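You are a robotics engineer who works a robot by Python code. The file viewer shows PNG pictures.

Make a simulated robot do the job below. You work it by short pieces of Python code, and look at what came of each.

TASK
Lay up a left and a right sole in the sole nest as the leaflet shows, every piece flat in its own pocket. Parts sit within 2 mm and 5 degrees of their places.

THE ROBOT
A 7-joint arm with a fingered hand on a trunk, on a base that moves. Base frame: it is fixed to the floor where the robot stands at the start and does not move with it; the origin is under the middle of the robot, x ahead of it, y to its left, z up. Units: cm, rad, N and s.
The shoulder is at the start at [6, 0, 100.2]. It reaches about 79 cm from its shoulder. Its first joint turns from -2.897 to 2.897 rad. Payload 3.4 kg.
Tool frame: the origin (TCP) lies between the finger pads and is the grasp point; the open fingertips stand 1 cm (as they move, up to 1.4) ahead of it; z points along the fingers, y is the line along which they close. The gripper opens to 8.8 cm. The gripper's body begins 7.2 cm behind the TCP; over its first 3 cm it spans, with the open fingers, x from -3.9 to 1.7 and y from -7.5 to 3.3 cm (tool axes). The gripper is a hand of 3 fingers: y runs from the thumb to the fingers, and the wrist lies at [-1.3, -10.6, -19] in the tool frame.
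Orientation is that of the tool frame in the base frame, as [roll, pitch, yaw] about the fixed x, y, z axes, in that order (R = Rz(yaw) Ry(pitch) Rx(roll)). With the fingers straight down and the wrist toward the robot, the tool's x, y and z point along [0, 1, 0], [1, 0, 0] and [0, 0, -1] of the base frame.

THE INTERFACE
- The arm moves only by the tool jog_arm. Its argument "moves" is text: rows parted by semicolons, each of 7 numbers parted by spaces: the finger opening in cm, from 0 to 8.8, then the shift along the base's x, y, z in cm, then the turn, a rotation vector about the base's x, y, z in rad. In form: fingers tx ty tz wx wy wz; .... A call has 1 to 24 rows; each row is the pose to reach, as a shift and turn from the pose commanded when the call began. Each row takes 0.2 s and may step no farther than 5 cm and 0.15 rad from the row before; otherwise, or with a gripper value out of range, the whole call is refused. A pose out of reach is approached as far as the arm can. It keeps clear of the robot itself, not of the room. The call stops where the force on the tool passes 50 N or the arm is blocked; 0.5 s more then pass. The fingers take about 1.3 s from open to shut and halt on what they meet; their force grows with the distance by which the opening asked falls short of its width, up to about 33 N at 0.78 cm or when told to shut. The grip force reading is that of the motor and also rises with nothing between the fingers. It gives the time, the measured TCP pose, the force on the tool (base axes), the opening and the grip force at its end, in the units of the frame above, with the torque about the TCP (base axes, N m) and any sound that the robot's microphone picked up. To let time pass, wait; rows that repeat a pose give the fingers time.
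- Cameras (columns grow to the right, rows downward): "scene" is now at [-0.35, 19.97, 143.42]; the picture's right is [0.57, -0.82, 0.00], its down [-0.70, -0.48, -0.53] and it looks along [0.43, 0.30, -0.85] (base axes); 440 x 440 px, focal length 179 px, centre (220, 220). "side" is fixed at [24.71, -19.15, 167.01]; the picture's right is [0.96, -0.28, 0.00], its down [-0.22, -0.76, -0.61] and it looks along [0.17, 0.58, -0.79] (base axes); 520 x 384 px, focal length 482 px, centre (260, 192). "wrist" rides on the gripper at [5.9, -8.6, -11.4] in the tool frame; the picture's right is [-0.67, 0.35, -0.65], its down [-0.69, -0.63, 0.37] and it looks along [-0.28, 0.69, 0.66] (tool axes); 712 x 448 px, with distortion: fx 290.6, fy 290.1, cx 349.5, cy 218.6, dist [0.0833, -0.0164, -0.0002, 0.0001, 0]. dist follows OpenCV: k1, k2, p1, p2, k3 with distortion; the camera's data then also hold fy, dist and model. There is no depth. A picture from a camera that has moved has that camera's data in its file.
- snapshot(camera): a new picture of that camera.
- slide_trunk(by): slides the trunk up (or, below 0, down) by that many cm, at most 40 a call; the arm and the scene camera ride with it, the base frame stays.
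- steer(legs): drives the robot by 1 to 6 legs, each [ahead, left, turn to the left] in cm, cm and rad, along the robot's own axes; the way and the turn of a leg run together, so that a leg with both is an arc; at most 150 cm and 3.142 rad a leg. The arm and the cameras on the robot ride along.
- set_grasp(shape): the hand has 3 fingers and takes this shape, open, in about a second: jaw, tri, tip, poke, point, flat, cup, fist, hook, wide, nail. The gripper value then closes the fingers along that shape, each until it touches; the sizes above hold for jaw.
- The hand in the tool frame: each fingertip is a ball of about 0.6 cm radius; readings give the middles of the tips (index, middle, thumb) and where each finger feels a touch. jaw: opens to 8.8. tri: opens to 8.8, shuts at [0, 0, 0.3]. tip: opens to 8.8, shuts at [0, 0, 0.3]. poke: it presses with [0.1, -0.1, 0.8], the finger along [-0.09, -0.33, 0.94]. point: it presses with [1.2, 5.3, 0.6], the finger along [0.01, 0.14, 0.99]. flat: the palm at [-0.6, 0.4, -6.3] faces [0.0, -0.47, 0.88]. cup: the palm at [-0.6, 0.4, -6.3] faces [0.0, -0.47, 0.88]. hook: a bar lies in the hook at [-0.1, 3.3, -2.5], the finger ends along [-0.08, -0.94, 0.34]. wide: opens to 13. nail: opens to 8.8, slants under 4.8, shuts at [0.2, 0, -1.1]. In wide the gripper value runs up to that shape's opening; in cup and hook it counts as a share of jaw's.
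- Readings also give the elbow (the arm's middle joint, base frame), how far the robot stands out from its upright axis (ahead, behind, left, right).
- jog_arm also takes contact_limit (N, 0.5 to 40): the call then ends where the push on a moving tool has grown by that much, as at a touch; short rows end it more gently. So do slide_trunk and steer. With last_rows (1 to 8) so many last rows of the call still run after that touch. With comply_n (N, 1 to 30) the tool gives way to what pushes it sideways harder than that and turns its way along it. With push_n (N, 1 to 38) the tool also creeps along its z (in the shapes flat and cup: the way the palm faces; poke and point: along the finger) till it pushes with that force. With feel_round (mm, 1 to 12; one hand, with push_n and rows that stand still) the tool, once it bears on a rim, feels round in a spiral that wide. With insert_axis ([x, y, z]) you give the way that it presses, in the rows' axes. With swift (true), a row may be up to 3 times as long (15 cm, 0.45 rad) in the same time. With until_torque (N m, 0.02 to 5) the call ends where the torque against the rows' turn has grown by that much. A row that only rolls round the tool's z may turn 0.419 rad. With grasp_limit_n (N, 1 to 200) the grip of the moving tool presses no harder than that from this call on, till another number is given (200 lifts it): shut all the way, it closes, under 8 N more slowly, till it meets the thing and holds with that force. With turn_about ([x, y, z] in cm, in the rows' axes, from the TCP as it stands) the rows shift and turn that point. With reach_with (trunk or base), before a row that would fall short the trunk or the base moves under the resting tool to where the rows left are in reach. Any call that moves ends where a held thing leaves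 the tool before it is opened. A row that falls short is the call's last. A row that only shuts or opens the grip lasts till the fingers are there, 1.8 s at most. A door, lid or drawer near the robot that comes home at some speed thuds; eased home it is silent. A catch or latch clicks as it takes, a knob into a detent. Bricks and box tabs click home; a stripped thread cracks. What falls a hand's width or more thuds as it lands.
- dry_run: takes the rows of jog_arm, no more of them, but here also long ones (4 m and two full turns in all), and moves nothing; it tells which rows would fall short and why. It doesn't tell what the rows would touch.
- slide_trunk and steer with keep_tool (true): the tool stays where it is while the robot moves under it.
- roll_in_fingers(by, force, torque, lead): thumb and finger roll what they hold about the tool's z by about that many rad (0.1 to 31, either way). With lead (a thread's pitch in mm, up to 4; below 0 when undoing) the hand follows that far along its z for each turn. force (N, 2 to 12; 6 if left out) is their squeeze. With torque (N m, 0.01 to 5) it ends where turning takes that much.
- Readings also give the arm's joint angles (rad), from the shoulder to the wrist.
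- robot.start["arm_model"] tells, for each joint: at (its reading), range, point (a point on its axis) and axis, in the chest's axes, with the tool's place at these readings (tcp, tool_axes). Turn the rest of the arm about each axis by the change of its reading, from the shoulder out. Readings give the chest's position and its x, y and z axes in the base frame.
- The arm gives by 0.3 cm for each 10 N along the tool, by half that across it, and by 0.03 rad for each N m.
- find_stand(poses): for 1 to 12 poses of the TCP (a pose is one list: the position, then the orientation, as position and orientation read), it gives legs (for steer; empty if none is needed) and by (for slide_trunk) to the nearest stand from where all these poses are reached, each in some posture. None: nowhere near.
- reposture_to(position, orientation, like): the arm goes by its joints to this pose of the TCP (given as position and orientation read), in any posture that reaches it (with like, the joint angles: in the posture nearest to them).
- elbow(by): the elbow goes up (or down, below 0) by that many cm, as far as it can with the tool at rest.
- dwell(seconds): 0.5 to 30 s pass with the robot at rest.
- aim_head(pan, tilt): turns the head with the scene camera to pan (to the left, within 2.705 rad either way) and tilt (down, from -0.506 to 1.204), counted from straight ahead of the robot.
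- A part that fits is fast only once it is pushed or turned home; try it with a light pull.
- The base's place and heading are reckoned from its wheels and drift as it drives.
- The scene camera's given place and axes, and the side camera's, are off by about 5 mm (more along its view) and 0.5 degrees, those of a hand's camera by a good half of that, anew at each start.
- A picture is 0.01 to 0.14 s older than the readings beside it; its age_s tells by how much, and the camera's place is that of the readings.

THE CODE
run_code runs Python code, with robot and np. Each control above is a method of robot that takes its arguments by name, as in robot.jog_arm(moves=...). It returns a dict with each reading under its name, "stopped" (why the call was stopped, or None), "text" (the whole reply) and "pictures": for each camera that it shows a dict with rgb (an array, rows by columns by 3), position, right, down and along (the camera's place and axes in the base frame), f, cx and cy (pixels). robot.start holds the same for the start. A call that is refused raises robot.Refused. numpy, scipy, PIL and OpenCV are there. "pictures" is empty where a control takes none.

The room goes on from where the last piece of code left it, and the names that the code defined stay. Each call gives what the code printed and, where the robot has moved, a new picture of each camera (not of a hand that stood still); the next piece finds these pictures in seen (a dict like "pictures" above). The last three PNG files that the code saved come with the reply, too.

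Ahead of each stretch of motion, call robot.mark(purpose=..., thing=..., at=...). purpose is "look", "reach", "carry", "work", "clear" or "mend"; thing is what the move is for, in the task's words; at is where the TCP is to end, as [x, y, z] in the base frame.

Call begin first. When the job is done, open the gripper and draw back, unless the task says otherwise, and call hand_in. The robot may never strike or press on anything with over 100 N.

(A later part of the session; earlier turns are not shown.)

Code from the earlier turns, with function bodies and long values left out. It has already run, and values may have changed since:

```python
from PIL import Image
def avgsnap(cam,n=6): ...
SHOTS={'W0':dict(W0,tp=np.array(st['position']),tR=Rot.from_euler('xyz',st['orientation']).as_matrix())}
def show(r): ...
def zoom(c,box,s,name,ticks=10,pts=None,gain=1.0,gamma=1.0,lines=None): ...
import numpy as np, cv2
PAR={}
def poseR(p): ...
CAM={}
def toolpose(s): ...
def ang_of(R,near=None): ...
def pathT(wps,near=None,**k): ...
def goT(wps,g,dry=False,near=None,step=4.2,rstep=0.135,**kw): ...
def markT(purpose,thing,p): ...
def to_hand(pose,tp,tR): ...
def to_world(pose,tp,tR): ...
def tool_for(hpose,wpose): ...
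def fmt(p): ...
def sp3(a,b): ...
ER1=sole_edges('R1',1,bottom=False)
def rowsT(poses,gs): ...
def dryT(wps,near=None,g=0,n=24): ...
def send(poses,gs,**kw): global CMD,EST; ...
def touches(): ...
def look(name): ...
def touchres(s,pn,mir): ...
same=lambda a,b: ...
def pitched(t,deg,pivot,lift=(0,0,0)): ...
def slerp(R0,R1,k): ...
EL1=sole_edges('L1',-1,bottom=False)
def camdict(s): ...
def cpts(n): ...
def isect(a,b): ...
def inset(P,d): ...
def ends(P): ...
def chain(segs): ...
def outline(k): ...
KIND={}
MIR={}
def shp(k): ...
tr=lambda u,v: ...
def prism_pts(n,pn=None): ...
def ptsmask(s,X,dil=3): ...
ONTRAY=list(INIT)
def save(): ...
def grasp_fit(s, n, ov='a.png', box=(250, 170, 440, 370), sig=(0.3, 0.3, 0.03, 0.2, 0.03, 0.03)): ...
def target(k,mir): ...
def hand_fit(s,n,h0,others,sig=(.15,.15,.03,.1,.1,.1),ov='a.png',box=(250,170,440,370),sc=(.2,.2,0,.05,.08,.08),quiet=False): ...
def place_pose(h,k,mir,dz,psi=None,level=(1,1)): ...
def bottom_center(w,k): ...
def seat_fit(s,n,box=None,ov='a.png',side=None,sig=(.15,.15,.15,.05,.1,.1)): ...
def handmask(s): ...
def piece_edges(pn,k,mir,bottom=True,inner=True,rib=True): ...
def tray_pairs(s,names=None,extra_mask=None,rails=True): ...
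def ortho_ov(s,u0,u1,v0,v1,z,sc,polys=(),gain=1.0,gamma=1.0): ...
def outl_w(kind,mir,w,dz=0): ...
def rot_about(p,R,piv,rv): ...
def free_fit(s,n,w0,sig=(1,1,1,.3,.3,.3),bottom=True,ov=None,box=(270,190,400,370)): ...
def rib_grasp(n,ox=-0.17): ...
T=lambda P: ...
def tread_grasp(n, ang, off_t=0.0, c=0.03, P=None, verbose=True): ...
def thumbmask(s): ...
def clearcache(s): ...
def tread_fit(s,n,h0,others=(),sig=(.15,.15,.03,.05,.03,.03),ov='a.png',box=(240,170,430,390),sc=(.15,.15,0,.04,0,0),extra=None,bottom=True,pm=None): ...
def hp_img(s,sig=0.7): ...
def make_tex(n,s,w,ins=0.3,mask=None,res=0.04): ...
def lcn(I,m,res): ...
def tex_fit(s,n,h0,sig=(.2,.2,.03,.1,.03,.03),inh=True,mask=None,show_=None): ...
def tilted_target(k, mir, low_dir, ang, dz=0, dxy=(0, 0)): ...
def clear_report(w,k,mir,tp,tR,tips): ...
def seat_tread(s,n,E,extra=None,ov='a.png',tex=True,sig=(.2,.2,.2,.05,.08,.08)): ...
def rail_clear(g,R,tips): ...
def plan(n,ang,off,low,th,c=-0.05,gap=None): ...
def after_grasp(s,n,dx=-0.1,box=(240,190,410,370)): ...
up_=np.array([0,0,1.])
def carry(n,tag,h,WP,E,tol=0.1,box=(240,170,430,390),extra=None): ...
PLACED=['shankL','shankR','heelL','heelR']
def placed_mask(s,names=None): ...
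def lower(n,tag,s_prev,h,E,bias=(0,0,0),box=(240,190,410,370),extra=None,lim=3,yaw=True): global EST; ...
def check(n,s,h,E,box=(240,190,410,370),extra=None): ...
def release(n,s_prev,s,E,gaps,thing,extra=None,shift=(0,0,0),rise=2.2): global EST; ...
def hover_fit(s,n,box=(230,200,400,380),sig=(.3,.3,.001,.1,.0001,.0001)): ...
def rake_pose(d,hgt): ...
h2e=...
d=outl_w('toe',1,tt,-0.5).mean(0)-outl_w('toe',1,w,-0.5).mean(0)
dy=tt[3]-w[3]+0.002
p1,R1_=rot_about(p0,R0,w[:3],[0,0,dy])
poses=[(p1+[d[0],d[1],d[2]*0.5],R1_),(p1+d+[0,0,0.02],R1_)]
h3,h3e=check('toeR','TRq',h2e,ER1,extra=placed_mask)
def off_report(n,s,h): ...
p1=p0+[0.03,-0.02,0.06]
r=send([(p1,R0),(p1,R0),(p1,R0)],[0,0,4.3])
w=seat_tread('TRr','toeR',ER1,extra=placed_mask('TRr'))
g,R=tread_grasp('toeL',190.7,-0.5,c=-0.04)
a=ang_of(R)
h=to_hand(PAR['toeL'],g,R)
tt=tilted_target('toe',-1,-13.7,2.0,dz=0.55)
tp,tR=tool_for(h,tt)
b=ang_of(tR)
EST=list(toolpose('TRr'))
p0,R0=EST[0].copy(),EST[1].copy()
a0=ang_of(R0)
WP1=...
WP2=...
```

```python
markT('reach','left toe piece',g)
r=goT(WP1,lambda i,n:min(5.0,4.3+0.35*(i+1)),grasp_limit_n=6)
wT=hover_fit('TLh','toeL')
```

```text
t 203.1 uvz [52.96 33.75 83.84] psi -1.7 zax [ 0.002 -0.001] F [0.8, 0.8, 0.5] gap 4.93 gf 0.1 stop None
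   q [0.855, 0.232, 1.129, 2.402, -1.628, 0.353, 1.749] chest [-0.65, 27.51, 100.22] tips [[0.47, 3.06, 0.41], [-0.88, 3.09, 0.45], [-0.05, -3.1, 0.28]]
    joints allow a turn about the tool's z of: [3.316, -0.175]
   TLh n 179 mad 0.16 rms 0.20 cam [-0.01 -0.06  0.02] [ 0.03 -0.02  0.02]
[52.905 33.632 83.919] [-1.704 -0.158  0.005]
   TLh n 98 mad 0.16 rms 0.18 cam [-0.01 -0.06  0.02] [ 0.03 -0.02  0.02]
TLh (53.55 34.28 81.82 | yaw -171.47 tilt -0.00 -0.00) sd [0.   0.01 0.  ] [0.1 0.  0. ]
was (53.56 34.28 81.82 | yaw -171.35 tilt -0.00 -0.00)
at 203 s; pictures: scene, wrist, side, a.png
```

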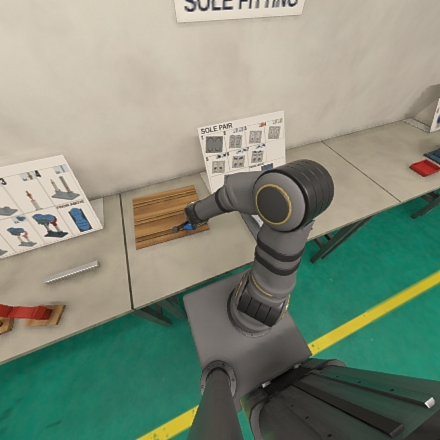

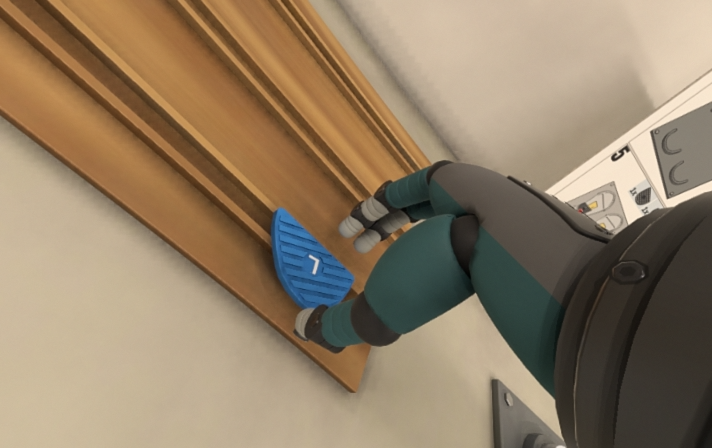

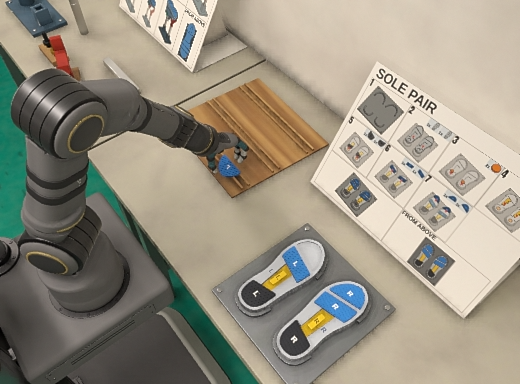

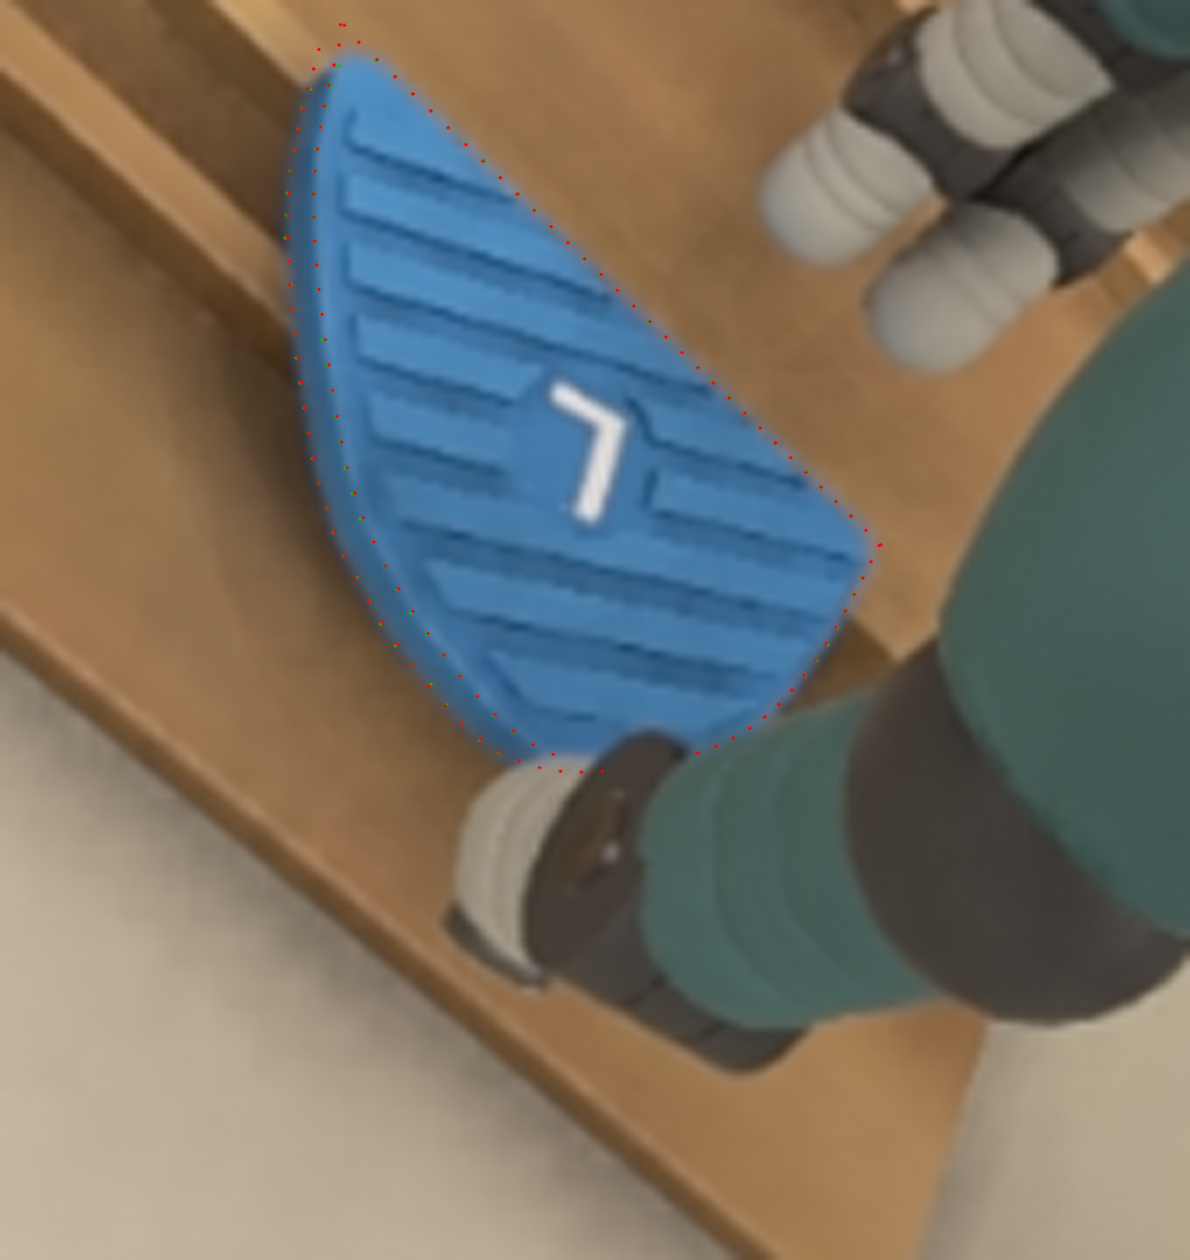

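```python
PAR['toeL'][:]=wT; make_tex('toeL','TLh',wT)
g,R=tread_grasp('toeL',190.7,-0.5,c=-0.06)
EST=list(toolpose('TLh'))
markT('reach','left toe piece',g)
r=send([(g+[0,0,1.0],R),(g+[0,0,.3],R),(g,R),(g,R),(g,R),(g,R)],[5.0]*3+[0]*3,grasp_limit_n=6); show(r)
hT,hTe=after_grasp('TLg','toeL',dx=-0.1)
```

```text
index 1.57 middle 1.57 thumb -2.23 width 3.8 slopes [0.1 0.1 4.3]
t 205.5 uvz [53.42 33.97 81.94] psi -2.3 zax [-0.004  0.002] F [-0.7, 0.2, -0.2] gap 3.25 gf 6.1 stop None
   q [0.778, 0.367, 1.066, 2.379, -1.785, 0.447, 1.859] chest [-0.63, 27.5, 100.22] tips [[0.67, 2.09, 0.41], [-0.98, 2.29, 0.31], [-0.02, -2.52, 0.36]]
    mean force: [0.07, 0.14, 0.06]
    touch: [[0.5, 1.69, 0.42], [-0.98, 1.75, 0.29], [-0.11, -2.1, 0.26]]
    joints allow a turn about the tool's z of: [3.316, -6.109]
   TLg n 82 mad 0.12 rms 0.22 cam [ 0.03 -0.02  0.08] [-0.03  0.03  0.05]
if unmoved (0.19 0.39 -0.22 | yaw -169.21 tilt -0.06 -0.27)
tex TLg (0.19 0.35 -0.20 | yaw -168.54 tilt 1.06 -0.04) sd [0.029 0.018 0.038] [0.39 0.62 0.66] rms 0.27 n 6935
   TLg n 76 mad 0.22 rms 0.34 cam [ 0.03 -0.02  0.08] [-0.03  0.03  0.05]
in hand (0.18 0.38 -0.21 | yaw -168.93 tilt 0.31 -0.29) sd [0.03 0.02 0.04] [1.  1.1 0.6] was (0.19 0.35 -0.20 | yaw -168.54 tilt 1.06 -0.04)
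world (53.55 34.27 81.83 | yaw -171.19 tilt 0.36 -0.04) target (53.05 5.02 83.09 | yaw -3.04 tilt 0.00 0.00)
tool [53.355 33.906 82.038] [-2.259  0.267  0.057] est [53.203 33.797 82.01 ] [-2.172 -0.    -0.   ]
touch in piece [[-1.5, 0.17, -0.22], [-1.28, 1.63, -0.08], [2.33, 0.04, -0.04]] balls [[-1.93, 0.08, -0.21], [-1.81, 1.74, -0.11], [2.73, -0.13, -0.14]]
at 205 s; pictures: scene, wrist, side, a.png
```

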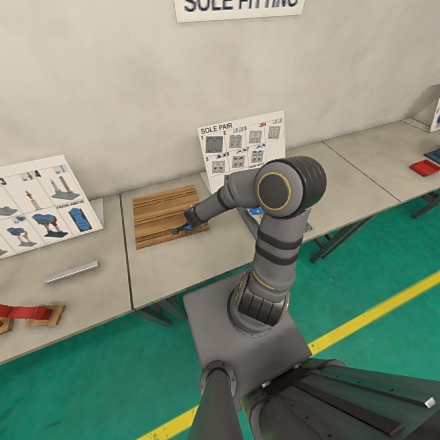

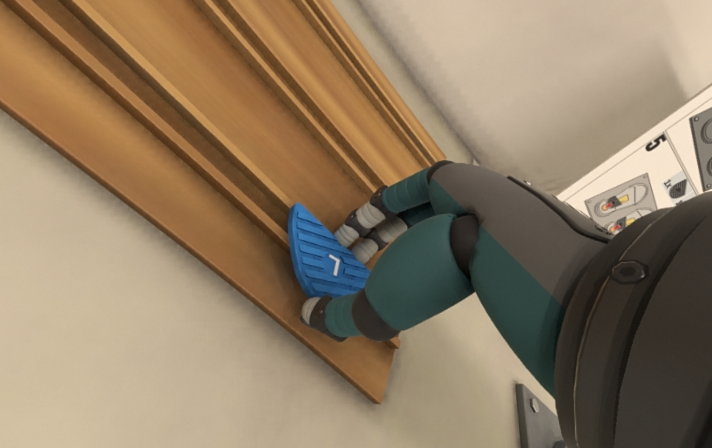

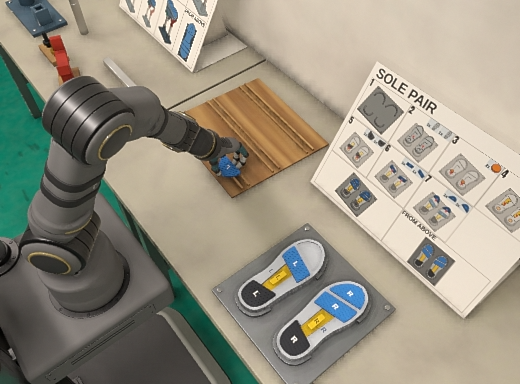

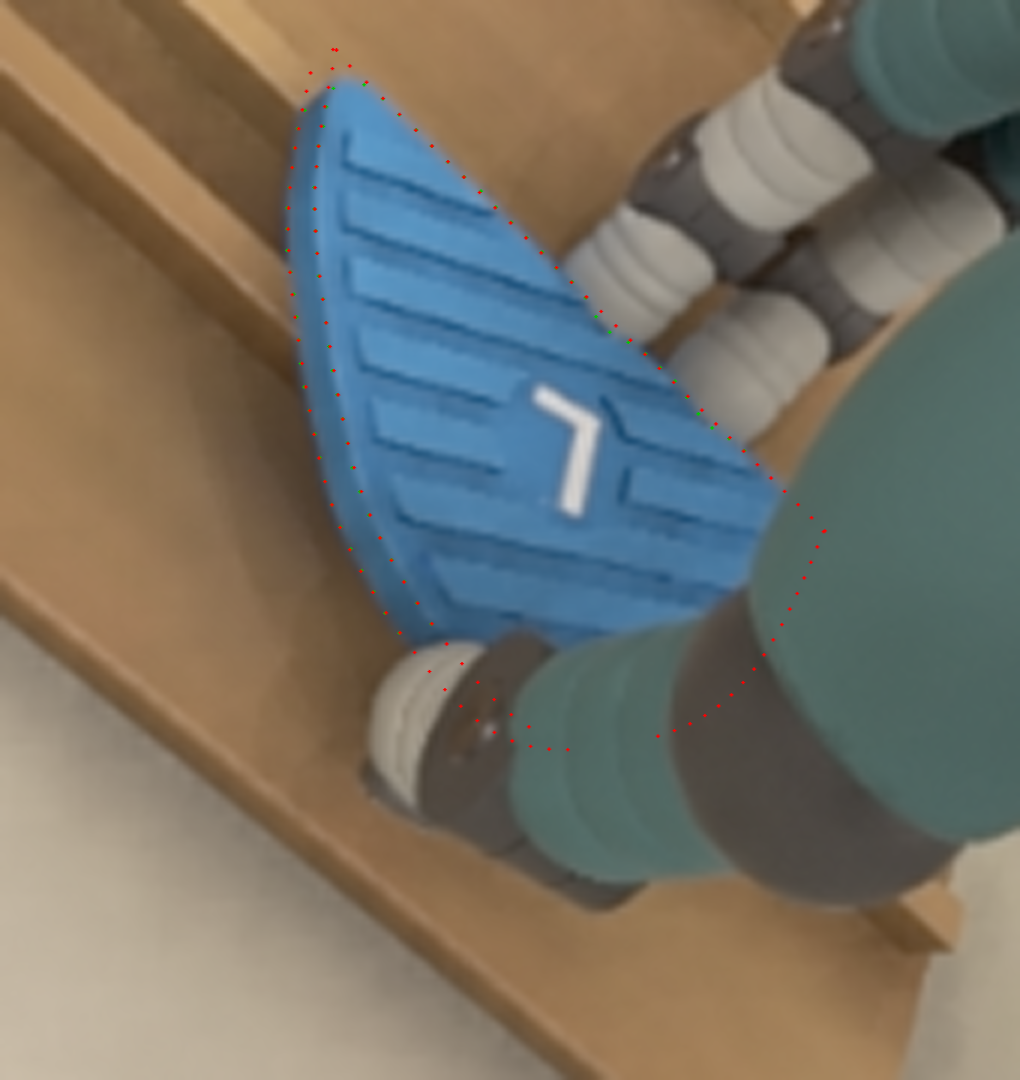

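```python
ONTRAY.remove('toeL'); hT=(hT+hTe)/2; hT[4:]*=0.5
tt=tilted_target('toe',-1,-13.7,1.5,dz=0.62)
tp,tR=tool_for(hT,tt); print(tp,ang_of(tR)); clear_report(tt,'toe',-1,tp,tR,SHOTS['TLg']['tips'])
EST=list(toolpose('TLg')); p0,R0=EST[0].copy(),EST[1].copy(); a0=ang_of(R0); b=ang_of(tR); b[0]%=360; tp=tp+[0,0,0.3]
WP=[(p0+up_*.6,*a0),(p0+up_*1.7,*a0),(p0+[0.6,-2.0,3.9],a0[0]+10,0,0),(np.array([54,20,87.0]),80,0,0),(tp+[0,2.0,2.5],b[0]-10,b[1],b[2]),(tp+[0,0,1.1],*b),(tp,*b)]
ok=dryT(WP)
ps=pathT(WP,None,step=3.8,rstep=0.135); print(len(ps)); print(robot.dry_run(moves=rowsT(ps[:24],[0]*24))['text'][:200])
```

```text
[53.339  5.319 83.968] [165.69   -1.418  -0.327]
piece bottom over rim 0.3 0.4 ball centres over rim [0.7  0.81 0.64] in sole [[5.21, -0.54], [5.34, -2.19], [9.86, -0.31]]
24 24 every row is in reach
24
every row is in reach
fingertips at the last pose, as now bent (base frame): [[45.4, 24.2, 84.0], [45.1, 25.8, 84.1], [49.9, 25.4, 83.9]]
at 205 s; pictures: scene, wrist, side
```

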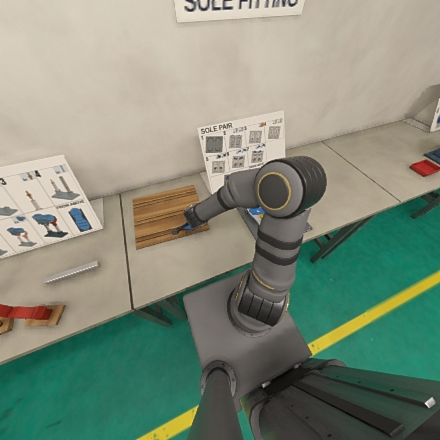

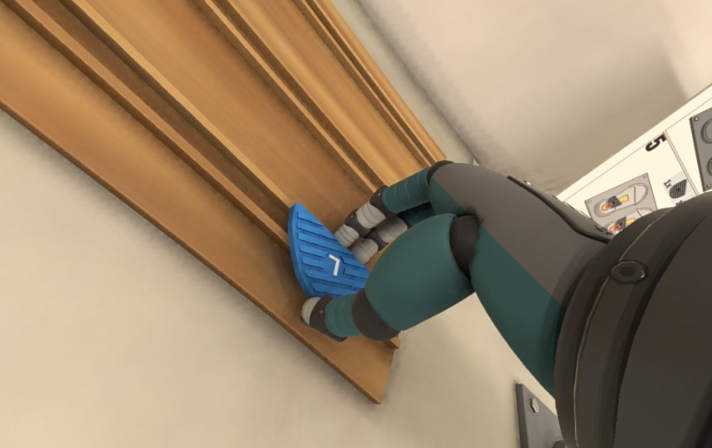

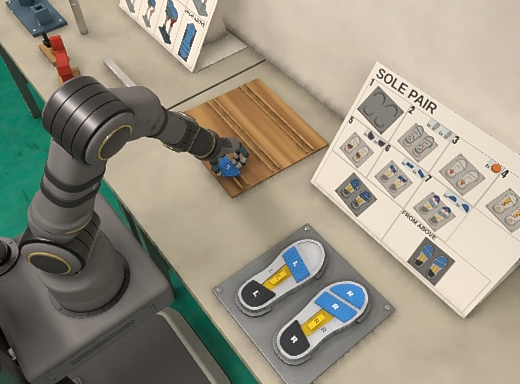

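```python
tp=tp+[0,0,0.12]; WP[-1]=(tp,*b)
markT('carry','left toe piece',tp)
h2,h2e=carry('toeL','TL',hT,WP,EL1,extra=placed_mask)
```

```text
t 206.3 uvz [53.4  34.01 83.82] psi -2.3 zax [-0.004  0.002] F [0.1, 0.4, -0.1] gap 3.24 gf 5.6 stop None
   q [0.822, 0.271, 1.108, 2.375, -1.611, 0.384, 1.728] chest [-0.65, 27.5, 100.22] tips [[0.51, 2.1, 0.37], [-0.98, 2.29, 0.31], [-0.02, -2.52, 0.36]]
    touch: [[0.58, 1.7, 0.38], [-1.08, 1.71, 0.3], [-0.15, -2.07, 0.35]]
    joints allow a turn about the tool's z of: [3.316, -0.349]
tex TLu (0.19 0.32 -0.21 | yaw -168.75 tilt 0.99 -0.29) sd [0.04  0.025 0.053] [0.42 0.67 0.79] rms 0.27 n 7017
t 211.5 uvz [53.31  5.38 84.35] psi 165.8 zax [-0.026  0.014] F [-0.6, 0.1, 0.3] gap 3.23 gf 6.2 stop None
   q [0.871, 1.176, 0.944, 0.998, -0.759, 1.986, -2.964] chest [-0.58, 27.47, 100.54] tips [[0.51, 2.1, 0.37], [-0.98, 2.29, 0.31], [-0.02, -2.52, 0.36]]
    touch: [[0.49, 1.67, 0.39], [-0.97, 1.73, 0.26], [-0.07, -2.06, 0.39]]
    joints allow a turn about the tool's z of: [3.316, 0.0]
tex TLp (0.14 0.31 -0.19 | yaw -167.78 tilt 1.15 1.49) sd [0.029 0.019 0.038] [0.35 0.57 0.6 ] rms 0.26 n 6950
   TLp n 61 mad 0.22 rms 0.34 cam [0. 0. 0.] [0. 0. 0.]
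   TLp n 154 mad 0.12 rms 0.14 cam [0.06 0.02 0.04] [ 0.03  0.12 -0.23]
in hand (0.13 0.33 -0.19 | yaw -168.87 tilt 0.50 0.79) sd [0.04 0.04 0.04] [1.3 1.4 0.7] was (0.14 0.31 -0.19 | yaw -167.78 tilt 1.15 1.49)
world (53.19 5.15 84.23 | yaw -3.35 tilt 0.19 0.94) target (53.05 5.02 83.09 | yaw -3.04 tilt 0.00 0.00)
tool [53.404  5.434 84.421] [165.518  -1.744  -0.451] est [53.339  5.319 84.388] [165.69   -1.418  -0.327]
touch in piece [[-1.55, 0.14, -0.18], [-1.32, 1.58, -0.03], [2.22, -0.03, -0.22]] balls [[-1.97, 0.2, -0.15], [-1.87, 1.7, -0.08], [2.66, -0.17, -0.2]]
tex world (53.19 5.17 84.23 | yaw -2.25 tilt -0.61 0.42) wanted (53.06 5.02 83.76 | yaw -3.04 tilt 0.36 1.46)
at 212 s; pictures: scene, wrist, side, a.png
```

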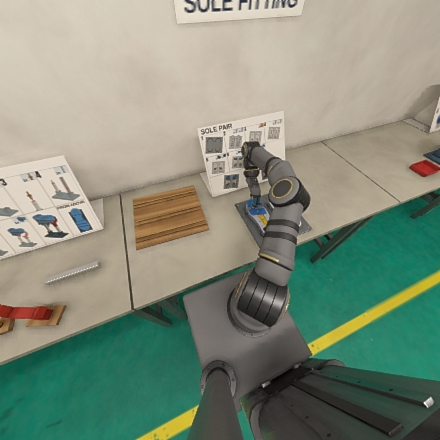

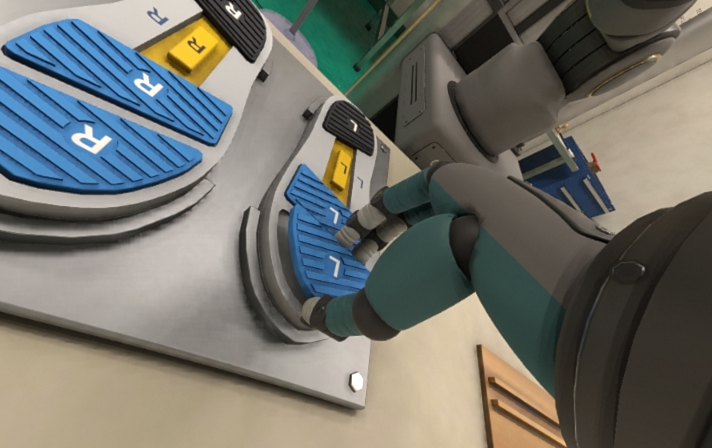

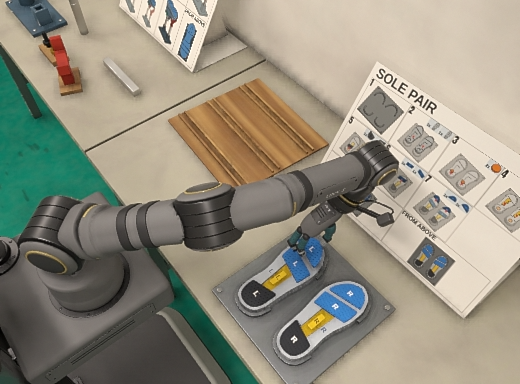

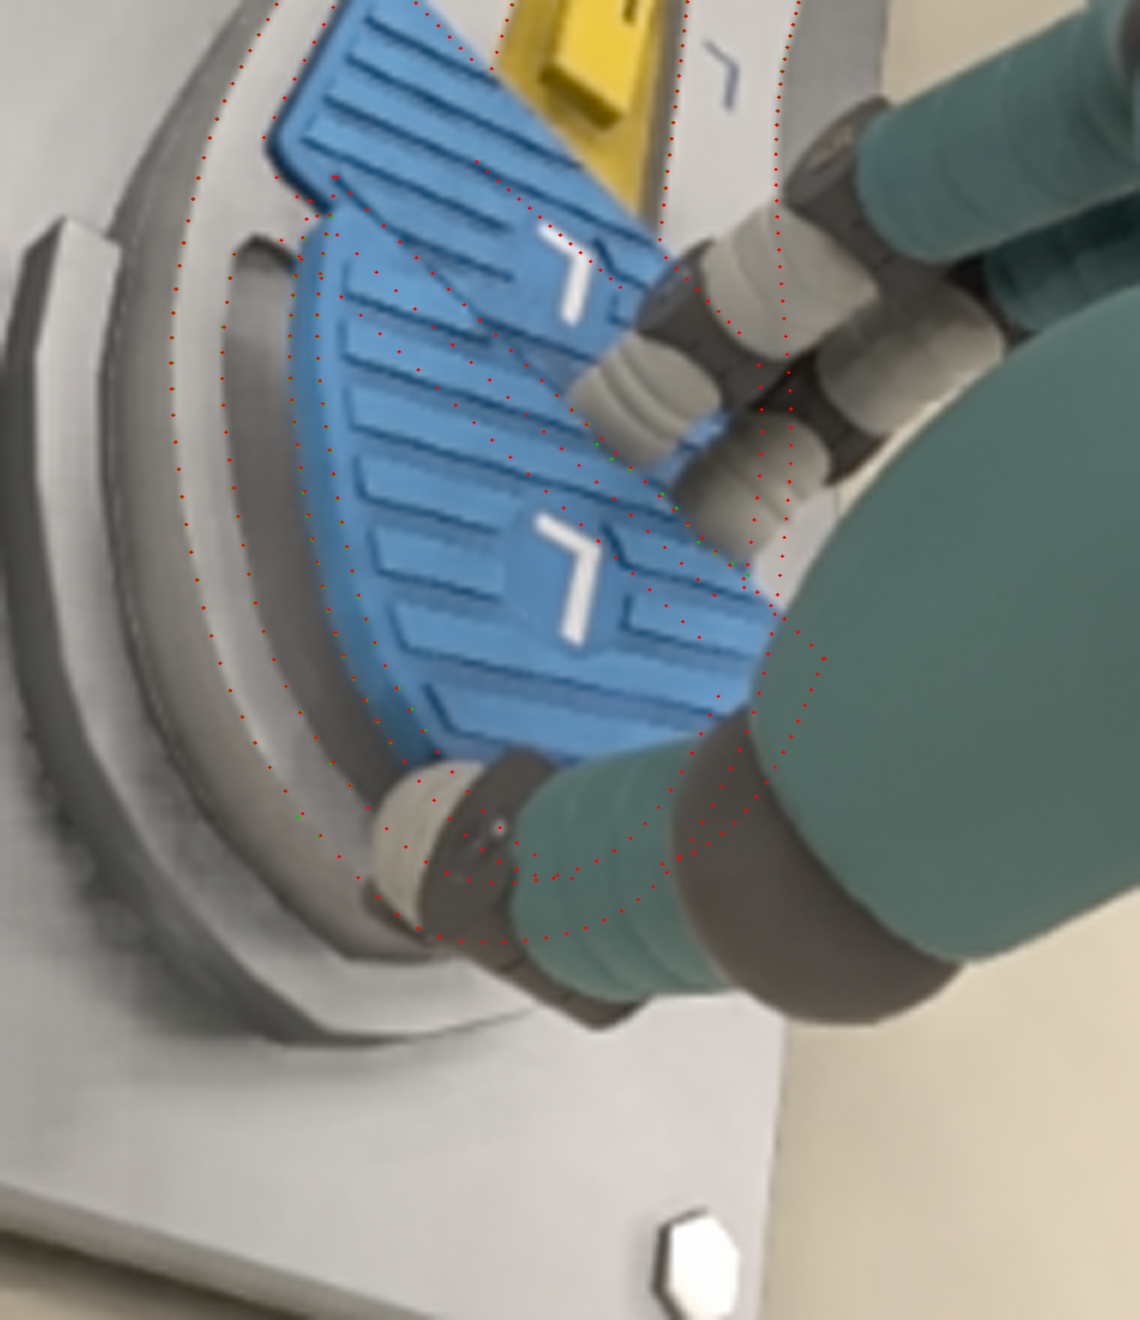

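```python
hc=h2.copy(); hc[2]=-0.21; hc[4:]=[0.005,0.003]
hc=tex_fit('TLp','toeL',hc,sig=(.3,.3,.01,.1,.004,.004))
EST=list(toolpose('TLp')); p0,R0=EST[0].copy(),EST[1].copy(); w=to_world(hc,p0,R0); print(fmt(w))
d=outl_w('toe',-1,tt,-0.5).mean(0)-outl_w('toe',-1,w,-0.5).mean(0); dy=tt[3]-w[3]; print(d,np.degrees(dy))
p1,R1_=rot_about(p0,R0,w[:3],[0,0,dy if dy<-0.006 else 0])
poses=[(p1+[d[0],d[1],d[2]*0.5],R1_),(p1+d+[0,0,0.06],R1_)]
markT('carry','left toe piece',poses[-1][0])
r=send(poses,0,contact_limit=3,grasp_limit_n=2); show(r)
h3,h3e=check('toeL','TLq',hc,EL1,extra=placed_mask)
hd=tex_fit('TLq','toeL',np.r_[h3[:2],-0.21,h3[3],0.005,0.003],sig=(.3,.3,.01,.1,.004,.004))
for h in (h3,h3e,hd): off_report('toeL','TLq',h)
```

```text
tex TLp (0.15 0.30 -0.21 | yaw -168.33 tilt 0.32 0.32) sd [0.009 0.009 0.01 ] [0.19 0.21 0.2 ] rms 0.26 n 6869
(53.17 5.18 84.21 | yaw -2.81 tilt 0.49 1.34)
[-0.112 -0.168 -0.446] -0.2289130151672309
t 212.3 uvz [53.34  5.21 84.03] psi 165.7 zax [-0.025  0.014] F [-0.3, 0.3, -0.1] gap 3.29 gf 2.4 stop None
   q [0.873, 1.182, 0.941, 0.998, -0.764, 1.977, -2.967] chest [-0.57, 27.47, 100.54] tips [[0.59, 2.14, 0.26], [-0.98, 2.29, 0.31], [0.08, -2.62, 0.26]]
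    touch: [[0.68, 1.66, 0.34], [-1.01, 1.74, 0.36], [0.03, -2.15, 0.3]]
    joints allow a turn about the tool's z of: [3.316, 0.0]
tex TLq (0.13 0.37 -0.21 | yaw -169.06 tilt 2.60 0.90) sd [0.029 0.018 0.038] [0.36 0.58 0.6 ] rms 0.24 n 6882
   TLq n 63 mad 0.16 rms 0.26 cam [0. 0. 0.] [0. 0. 0.]
   TLq n 129 mad 0.10 rms 0.11 cam [ 0.06 -0.01  0.02] [-0.02  0.14 -0.17]
in hand (0.14 0.40 -0.21 | yaw -170.36 tilt 1.66 0.20) sd [0.04 0.04 0.04] [1.3 1.3 0.7] was (0.13 0.37 -0.21 | yaw -169.06 tilt 2.60 0.90)
world (53.09 4.88 83.80 | yaw -4.89 tilt -0.87 1.84) target (53.05 5.02 83.09 | yaw -3.04 tilt 0.00 0.00)
tool [53.329  5.231 84.01 ] [165.449  -1.766  -0.361] est [53.292  5.266 84.034] [165.518  -1.744  -0.451]
touch in piece [[-1.55, -0.02, -0.13], [-1.34, 1.66, -0.11], [2.32, -0.02, -0.09]] balls [[-2.01, 0.15, -0.05], [-1.89, 1.72, -0.05], [2.77, -0.15, -0.05]]
tex world (53.10 4.91 83.81 | yaw -3.57 tilt -1.95 1.40) wanted (53.06 5.02 83.76 | yaw -3.04 tilt 0.36 1.46)
piece bottom over rim 0.3 0.55 ball centres over rim [0.9  0.87 0.76] in sole [[5.17, -0.55], [5.33, -2.11], [9.93, -0.1]]
tex TLq (0.14 0.37 -0.21 | yaw -170.24 tilt 0.53 0.15) sd [0.009 0.009 0.01 ] [0.19 0.21 0.2 ] rms 0.26 n 6992
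mean shift [ 0.038 -0.126  0.729] worst overhang 0.123 at [53.8  3.  82.6]
mean shift [ 0.021 -0.139  0.726] worst overhang 0.12 at [54.   3.1 82.6]
mean shift [ 0.029 -0.1    0.723] worst overhang 0.093 at [54.1  3.2 82.6]
at 212 s; pictures: scene, wrist, side, a.png
```

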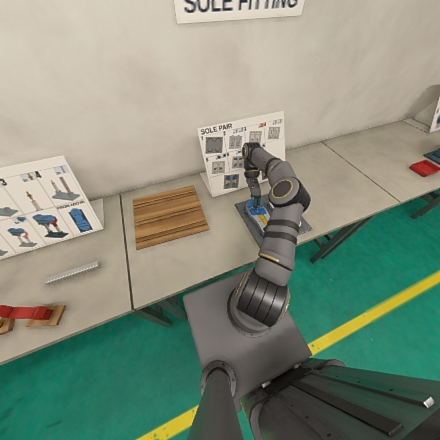

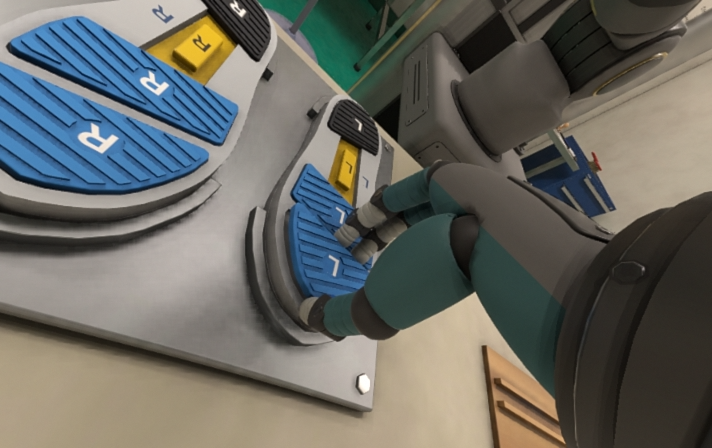

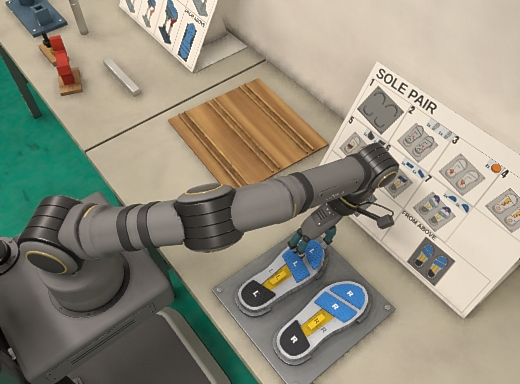

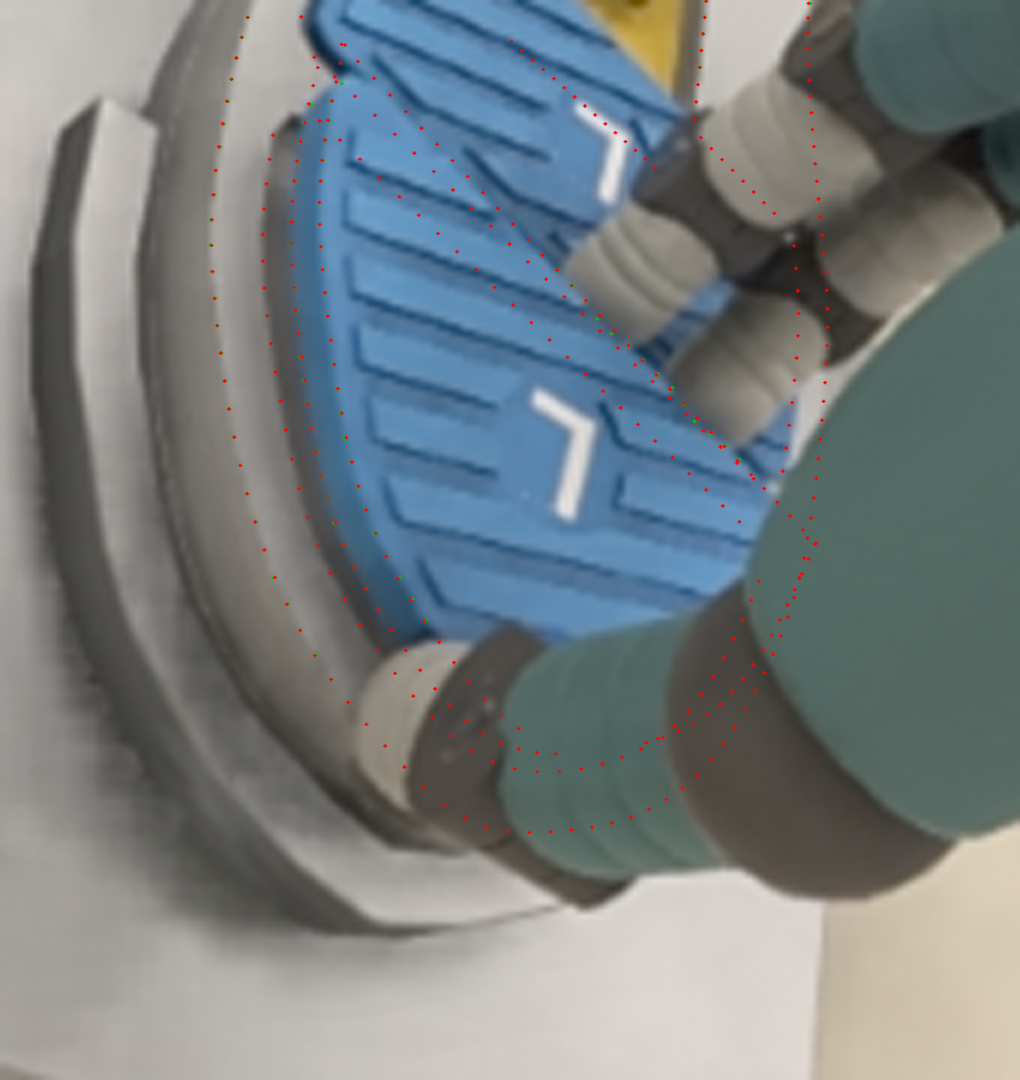

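```python
EST=list(toolpose('TLq')); p0,R0=EST[0].copy(),EST[1].copy()
hm_=(h3+h3e+hd)/3; w=to_world(hm_,p0,R0); print(fmt(w))
d=outl_w('toe',-1,tt,-0.5).mean(0)-outl_w('toe',-1,w,-0.5).mean(0); dy=np.radians(1.2); print(d)
p1,R1_=rot_about(p0,R0,w[:3],[0,0,dy]); p1=p1+[d[0],d[1],-0.02]
print(robot.dry_run(moves=rowsT([(p1,R1_)],[0]))['text'])
p2,R2_=rot_about(p0,R0,w[:3],[0,0,0.1]); print(robot.dry_run(moves=rowsT([(p2,R2_)],[0]))['text'])
print([j['range'] for j in robot.start['arm_model']['joints']] if 'joints' in robot.start['arm_model'] else robot.start['arm_model'])
c=avgsnap('side',10); Image.fromarray(zoom(c,(270,215,345,285),12,None,ticks=0,gamma=0.85)).save('a.png')
```

```text
(53.09 4.90 83.80 | yaw -4.41 tilt -0.86 1.62)
[-0.028  0.121 -0.043]
every row is in reach
fingertips at the last pose, as now bent (base frame): [[45.2, 24.2, 83.8], [44.9, 25.7, 83.8], [49.9, 25.3, 83.6]]
every row is in reach
fingertips at the last pose, as now bent (base frame): [[45.3, 23.9, 83.8], [44.9, 25.4, 83.8], [49.9, 25.4, 83.7]]
{'at': [-1.70047, 0.12287, 0.15725, 1.579, -0.63582, 1.63729, 1.8792], 'range': [[-2.86234, 2.86234], [-1.46608, 2.05949], [-2.56563, 2.56563], [0.03491, 2.56563], [-2.86234, 2.86234], [-2.00713, 2.00713], [-3.00197, 3.00197]], 'point': [[6.09, -0.09, -15.32], [6.1, -0.11, 0.03], [5.99, 0.83, 7.78], [4.75, 6.28, 25.46], [1.89, 16.17, 27.59], [-4.07, 36.26, 24.89], [0.14, 36.26, 19.3]], 'axis': [[-0.001, 0.0011, -1.0], [-0.9916, -0.1293, 0.0009], [-0.0148, 0.1204, 0.9926], [-0.9592, -0.2819, 0.0199], [-0.2821, 0.9508, -0.1277], [-0.7616, -0.3029, -0.5729], [0.6009, 0.001, -0.7993]], 'slides': [False, False, False, False, False, False, False], 'tcp': [6.5, 37.55, 5.9], 'tool_axes': [[0.0, 1.0, 0.0012], [1.0, 0.0, -0.0011], [-0.0011, 0.0012, -1.0]]}
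at 212 s; pictures: scene, wrist, side, a.png
```

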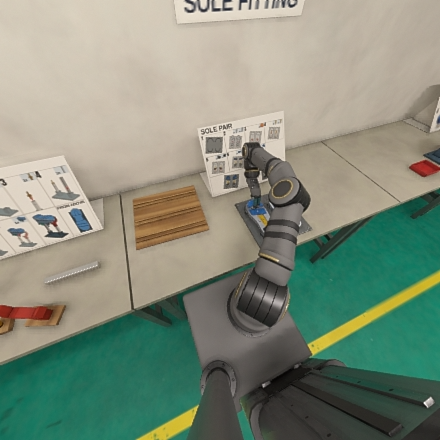

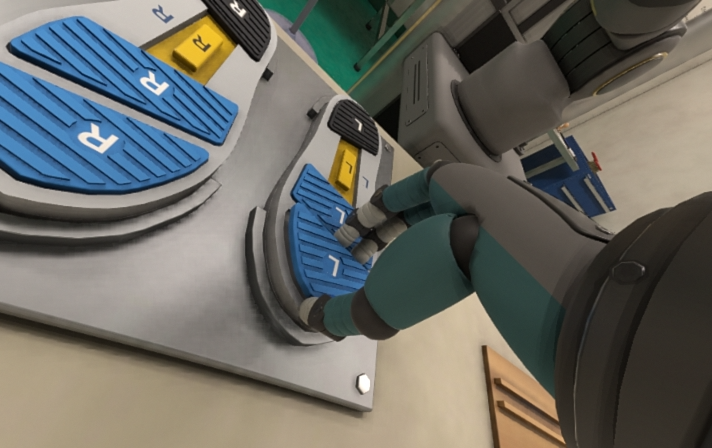

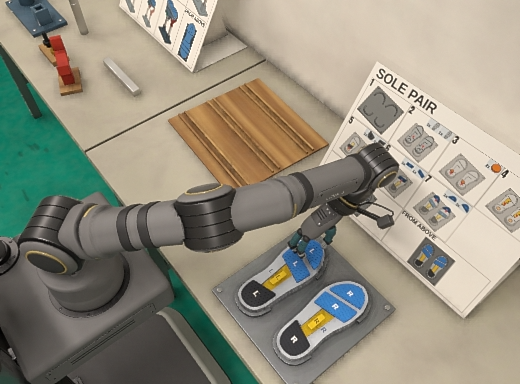

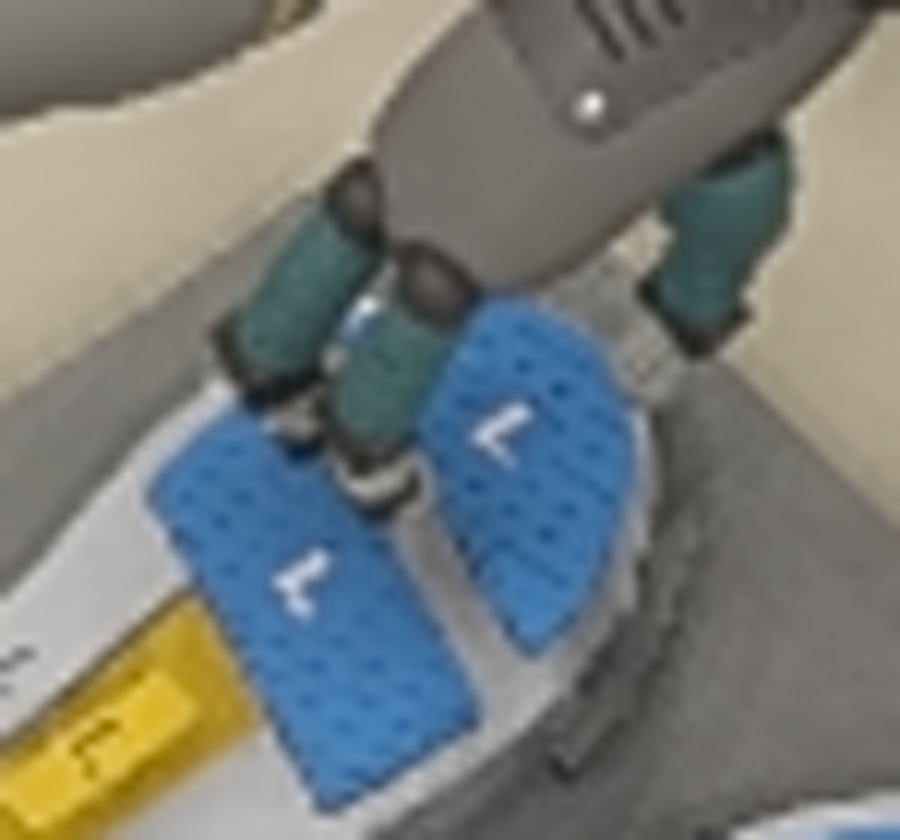

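```python
markT('carry','left toe piece',p1)
r=send([(p1,R1_)],0); show(r)
h4,h4e=check('toeL','TLr',hm_,EL1,extra=placed_mask)
hd=tex_fit('TLr','toeL',np.r_[h4[:2],-0.21,h4[3],0.015,0.003],sig=(.3,.3,.01,.1,.004,.004))
for h in (h4,h4e,hd): off_report('toeL','TLr',h); print('   yaw',np.degrees(to_world(h,*toolpose('TLr'))[3]).round(2))
```

```text
t 212.8 uvz [53.31  5.4  84.  ] psi 166.6 zax [-0.025  0.013] F [0.3, 0.2, -0.1] gap 3.45 gf 2.0 stop None
   q [0.874, 1.178, 0.941, 1.014, -0.768, 1.974, -2.974] chest [-0.58, 27.48, 100.54] tips [[0.59, 2.14, 0.26], [-1.04, 2.25, 0.39], [0.06, -2.6, 0.17]]
    touch: [[0.47, 1.69, 0.26], [-0.98, 1.76, 0.32], [-0.01, -2.06, 0.13]]
    joints allow a turn about the tool's z of: [3.316, 0.0]
tex TLr (0.13 0.33 -0.19 | yaw -168.22 tilt 2.82 1.68) sd [0.029 0.018 0.038] [0.33 0.52 0.56] rms 0.25 n 6989
   TLr n 62 mad 0.17 rms 0.27 cam [0. 0. 0.] [0. 0. 0.]
   TLr n 136 mad 0.09 rms 0.10 cam [0.01 0.08 0.06] [-0.01  0.14 -0.26]
in hand (0.13 0.36 -0.20 | yaw -169.54 tilt 1.82 0.83) sd [0.04 0.04 0.04] [1.3 1.4 0.7] was (0.13 0.33 -0.19 | yaw -168.22 tilt 2.82 1.68)
world (53.06 5.03 83.80 | yaw -3.19 tilt -1.23 1.19) target (53.05 5.02 83.09 | yaw -3.04 tilt 0.00 0.00)
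tool [53.279  5.349 83.993] [166.321  -1.693  -0.341] est [53.293  5.357 83.99 ] [166.649  -1.766  -0.361]
touch in piece [[-1.55, 0.18, -0.05], [-1.36, 1.62, -0.06], [2.22, -0.03, 0.05]] balls [[-2.02, 0.14, -0.04], [-1.83, 1.77, -0.12], [2.74, -0.2, -0.0]]
tex world (53.07 5.06 83.80 | yaw -1.87 tilt -2.41 0.60) wanted (53.06 5.02 83.76 | yaw -3.04 tilt 0.36 1.46)
piece bottom over rim 0.29 0.53 ball centres over rim [0.88 0.77 0.84] in sole [[5.12, -0.63], [5.31, -2.25], [9.87, -0.27]]
tex TLr (0.14 0.32 -0.21 | yaw -169.30 tilt 1.03 0.31) sd [0.009 0.008 0.01 ] [0.19 0.21 0.2 ] rms 0.27 n 6887
mean shift [0.019 0.017 0.723] worst overhang 0.052 at [52.3  8.4 82.6]
   yaw -1.87
mean shift [ 0.003 -0.001  0.72 ] worst overhang 0.006 at [50.6  1.7 82.6]
   yaw -3.19
mean shift [-0.005  0.053  0.704] worst overhang 0.047 at [52.7  8.3 82.6]
   yaw -2.96
at 213 s; pictures: scene, wrist, side, a.png
```

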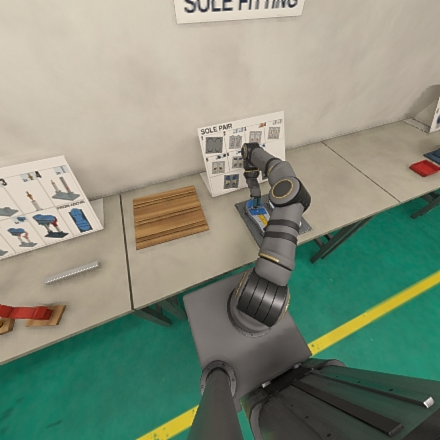

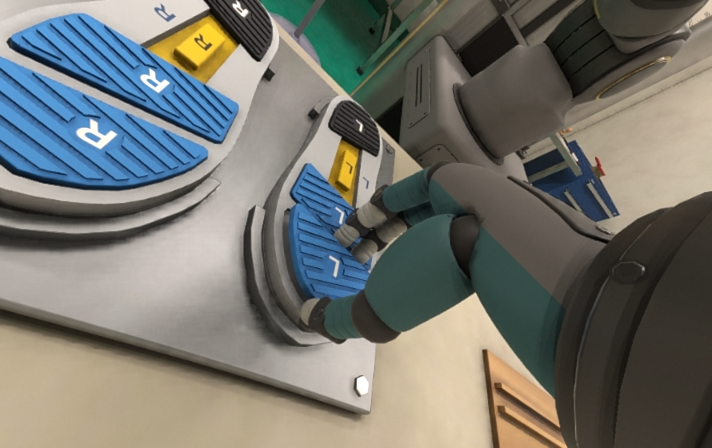

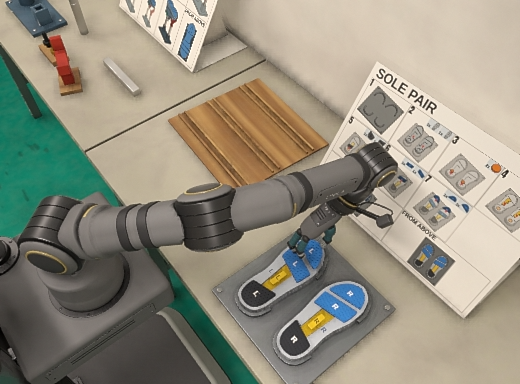

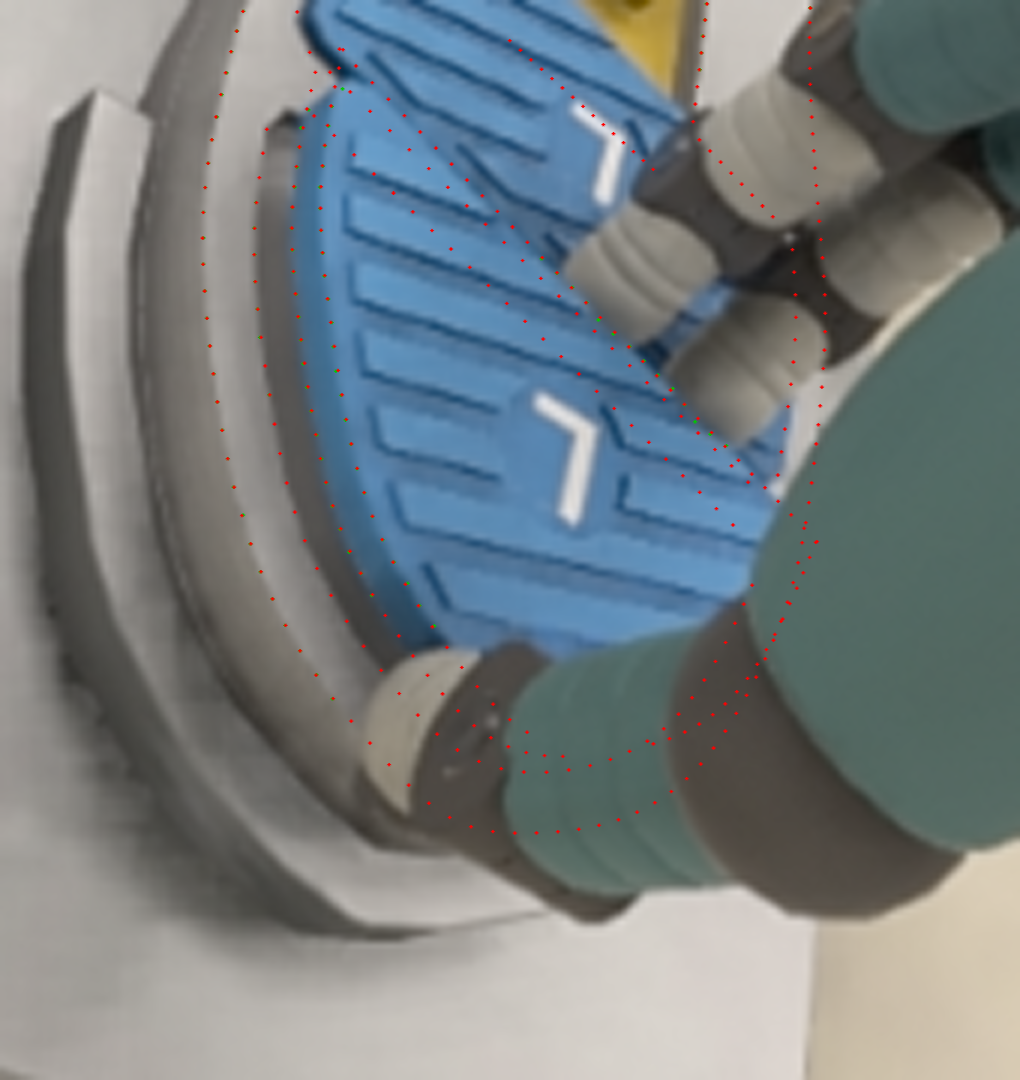

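```python
EST=list(toolpose('TLr')); p0,R0=EST[0].copy(),EST[1].copy()
markT('clear','left toe piece',p0)
r=send([(p0,R0)],[4.4]); show(r)
look('TLs'); CAM['TLs']['mask']=handmask('TLs')|thumbmask('TLs')
w=seat_tread('TLs','toeL',EL1,extra=placed_mask('TLs'))
```

```text
t 214.2 uvz [53.36  5.4  84.03] psi 166.7 zax [-0.026  0.013] F [1.5, -0.3, 0.8] gap 4.18 gf 0.0 stop None
   q [0.873, 1.178, 0.941, 1.011, -0.77, 1.976, -2.976] chest [-0.56, 27.48, 100.54] tips [[0.57, 2.5, 0.21], [-1.06, 2.65, 0.26], [0.02, -2.89, 0.14]]
    mean force: [1.02, 0.14, 0.54]
    touch: [[0.22, 2.7, 0.89], -, -]
    joints allow a turn about the tool's z of: [3.316, 0.0]
   TLs n 116 mad 0.12 rms 0.18 cam [0.11 0.03 0.02] [ 0.02  0.12 -0.4 ]
tex TLs (53.11 5.15 83.22 | yaw -1.94 tilt 0.36 -2.97) sd [0.027 0.026 0.042] [0.34 0.57 0.5 ] rms 0.26 n 7529
  tex off target (0.06 0.13 0.13 | yaw 1.10 tilt 0.36 -2.97)
   TLs n 53 mad 0.15 rms 0.16 cam [0.11 0.03 0.02] [ 0.02  0.12 -0.4 ]
  edges off target (-0.02 0.18 0.01 | yaw -0.67 tilt 2.83 -2.66) [0.1  0.06 0.15] [1.3 1.1 1.1]
at 214 s; pictures: scene, wrist, side, a.png
```

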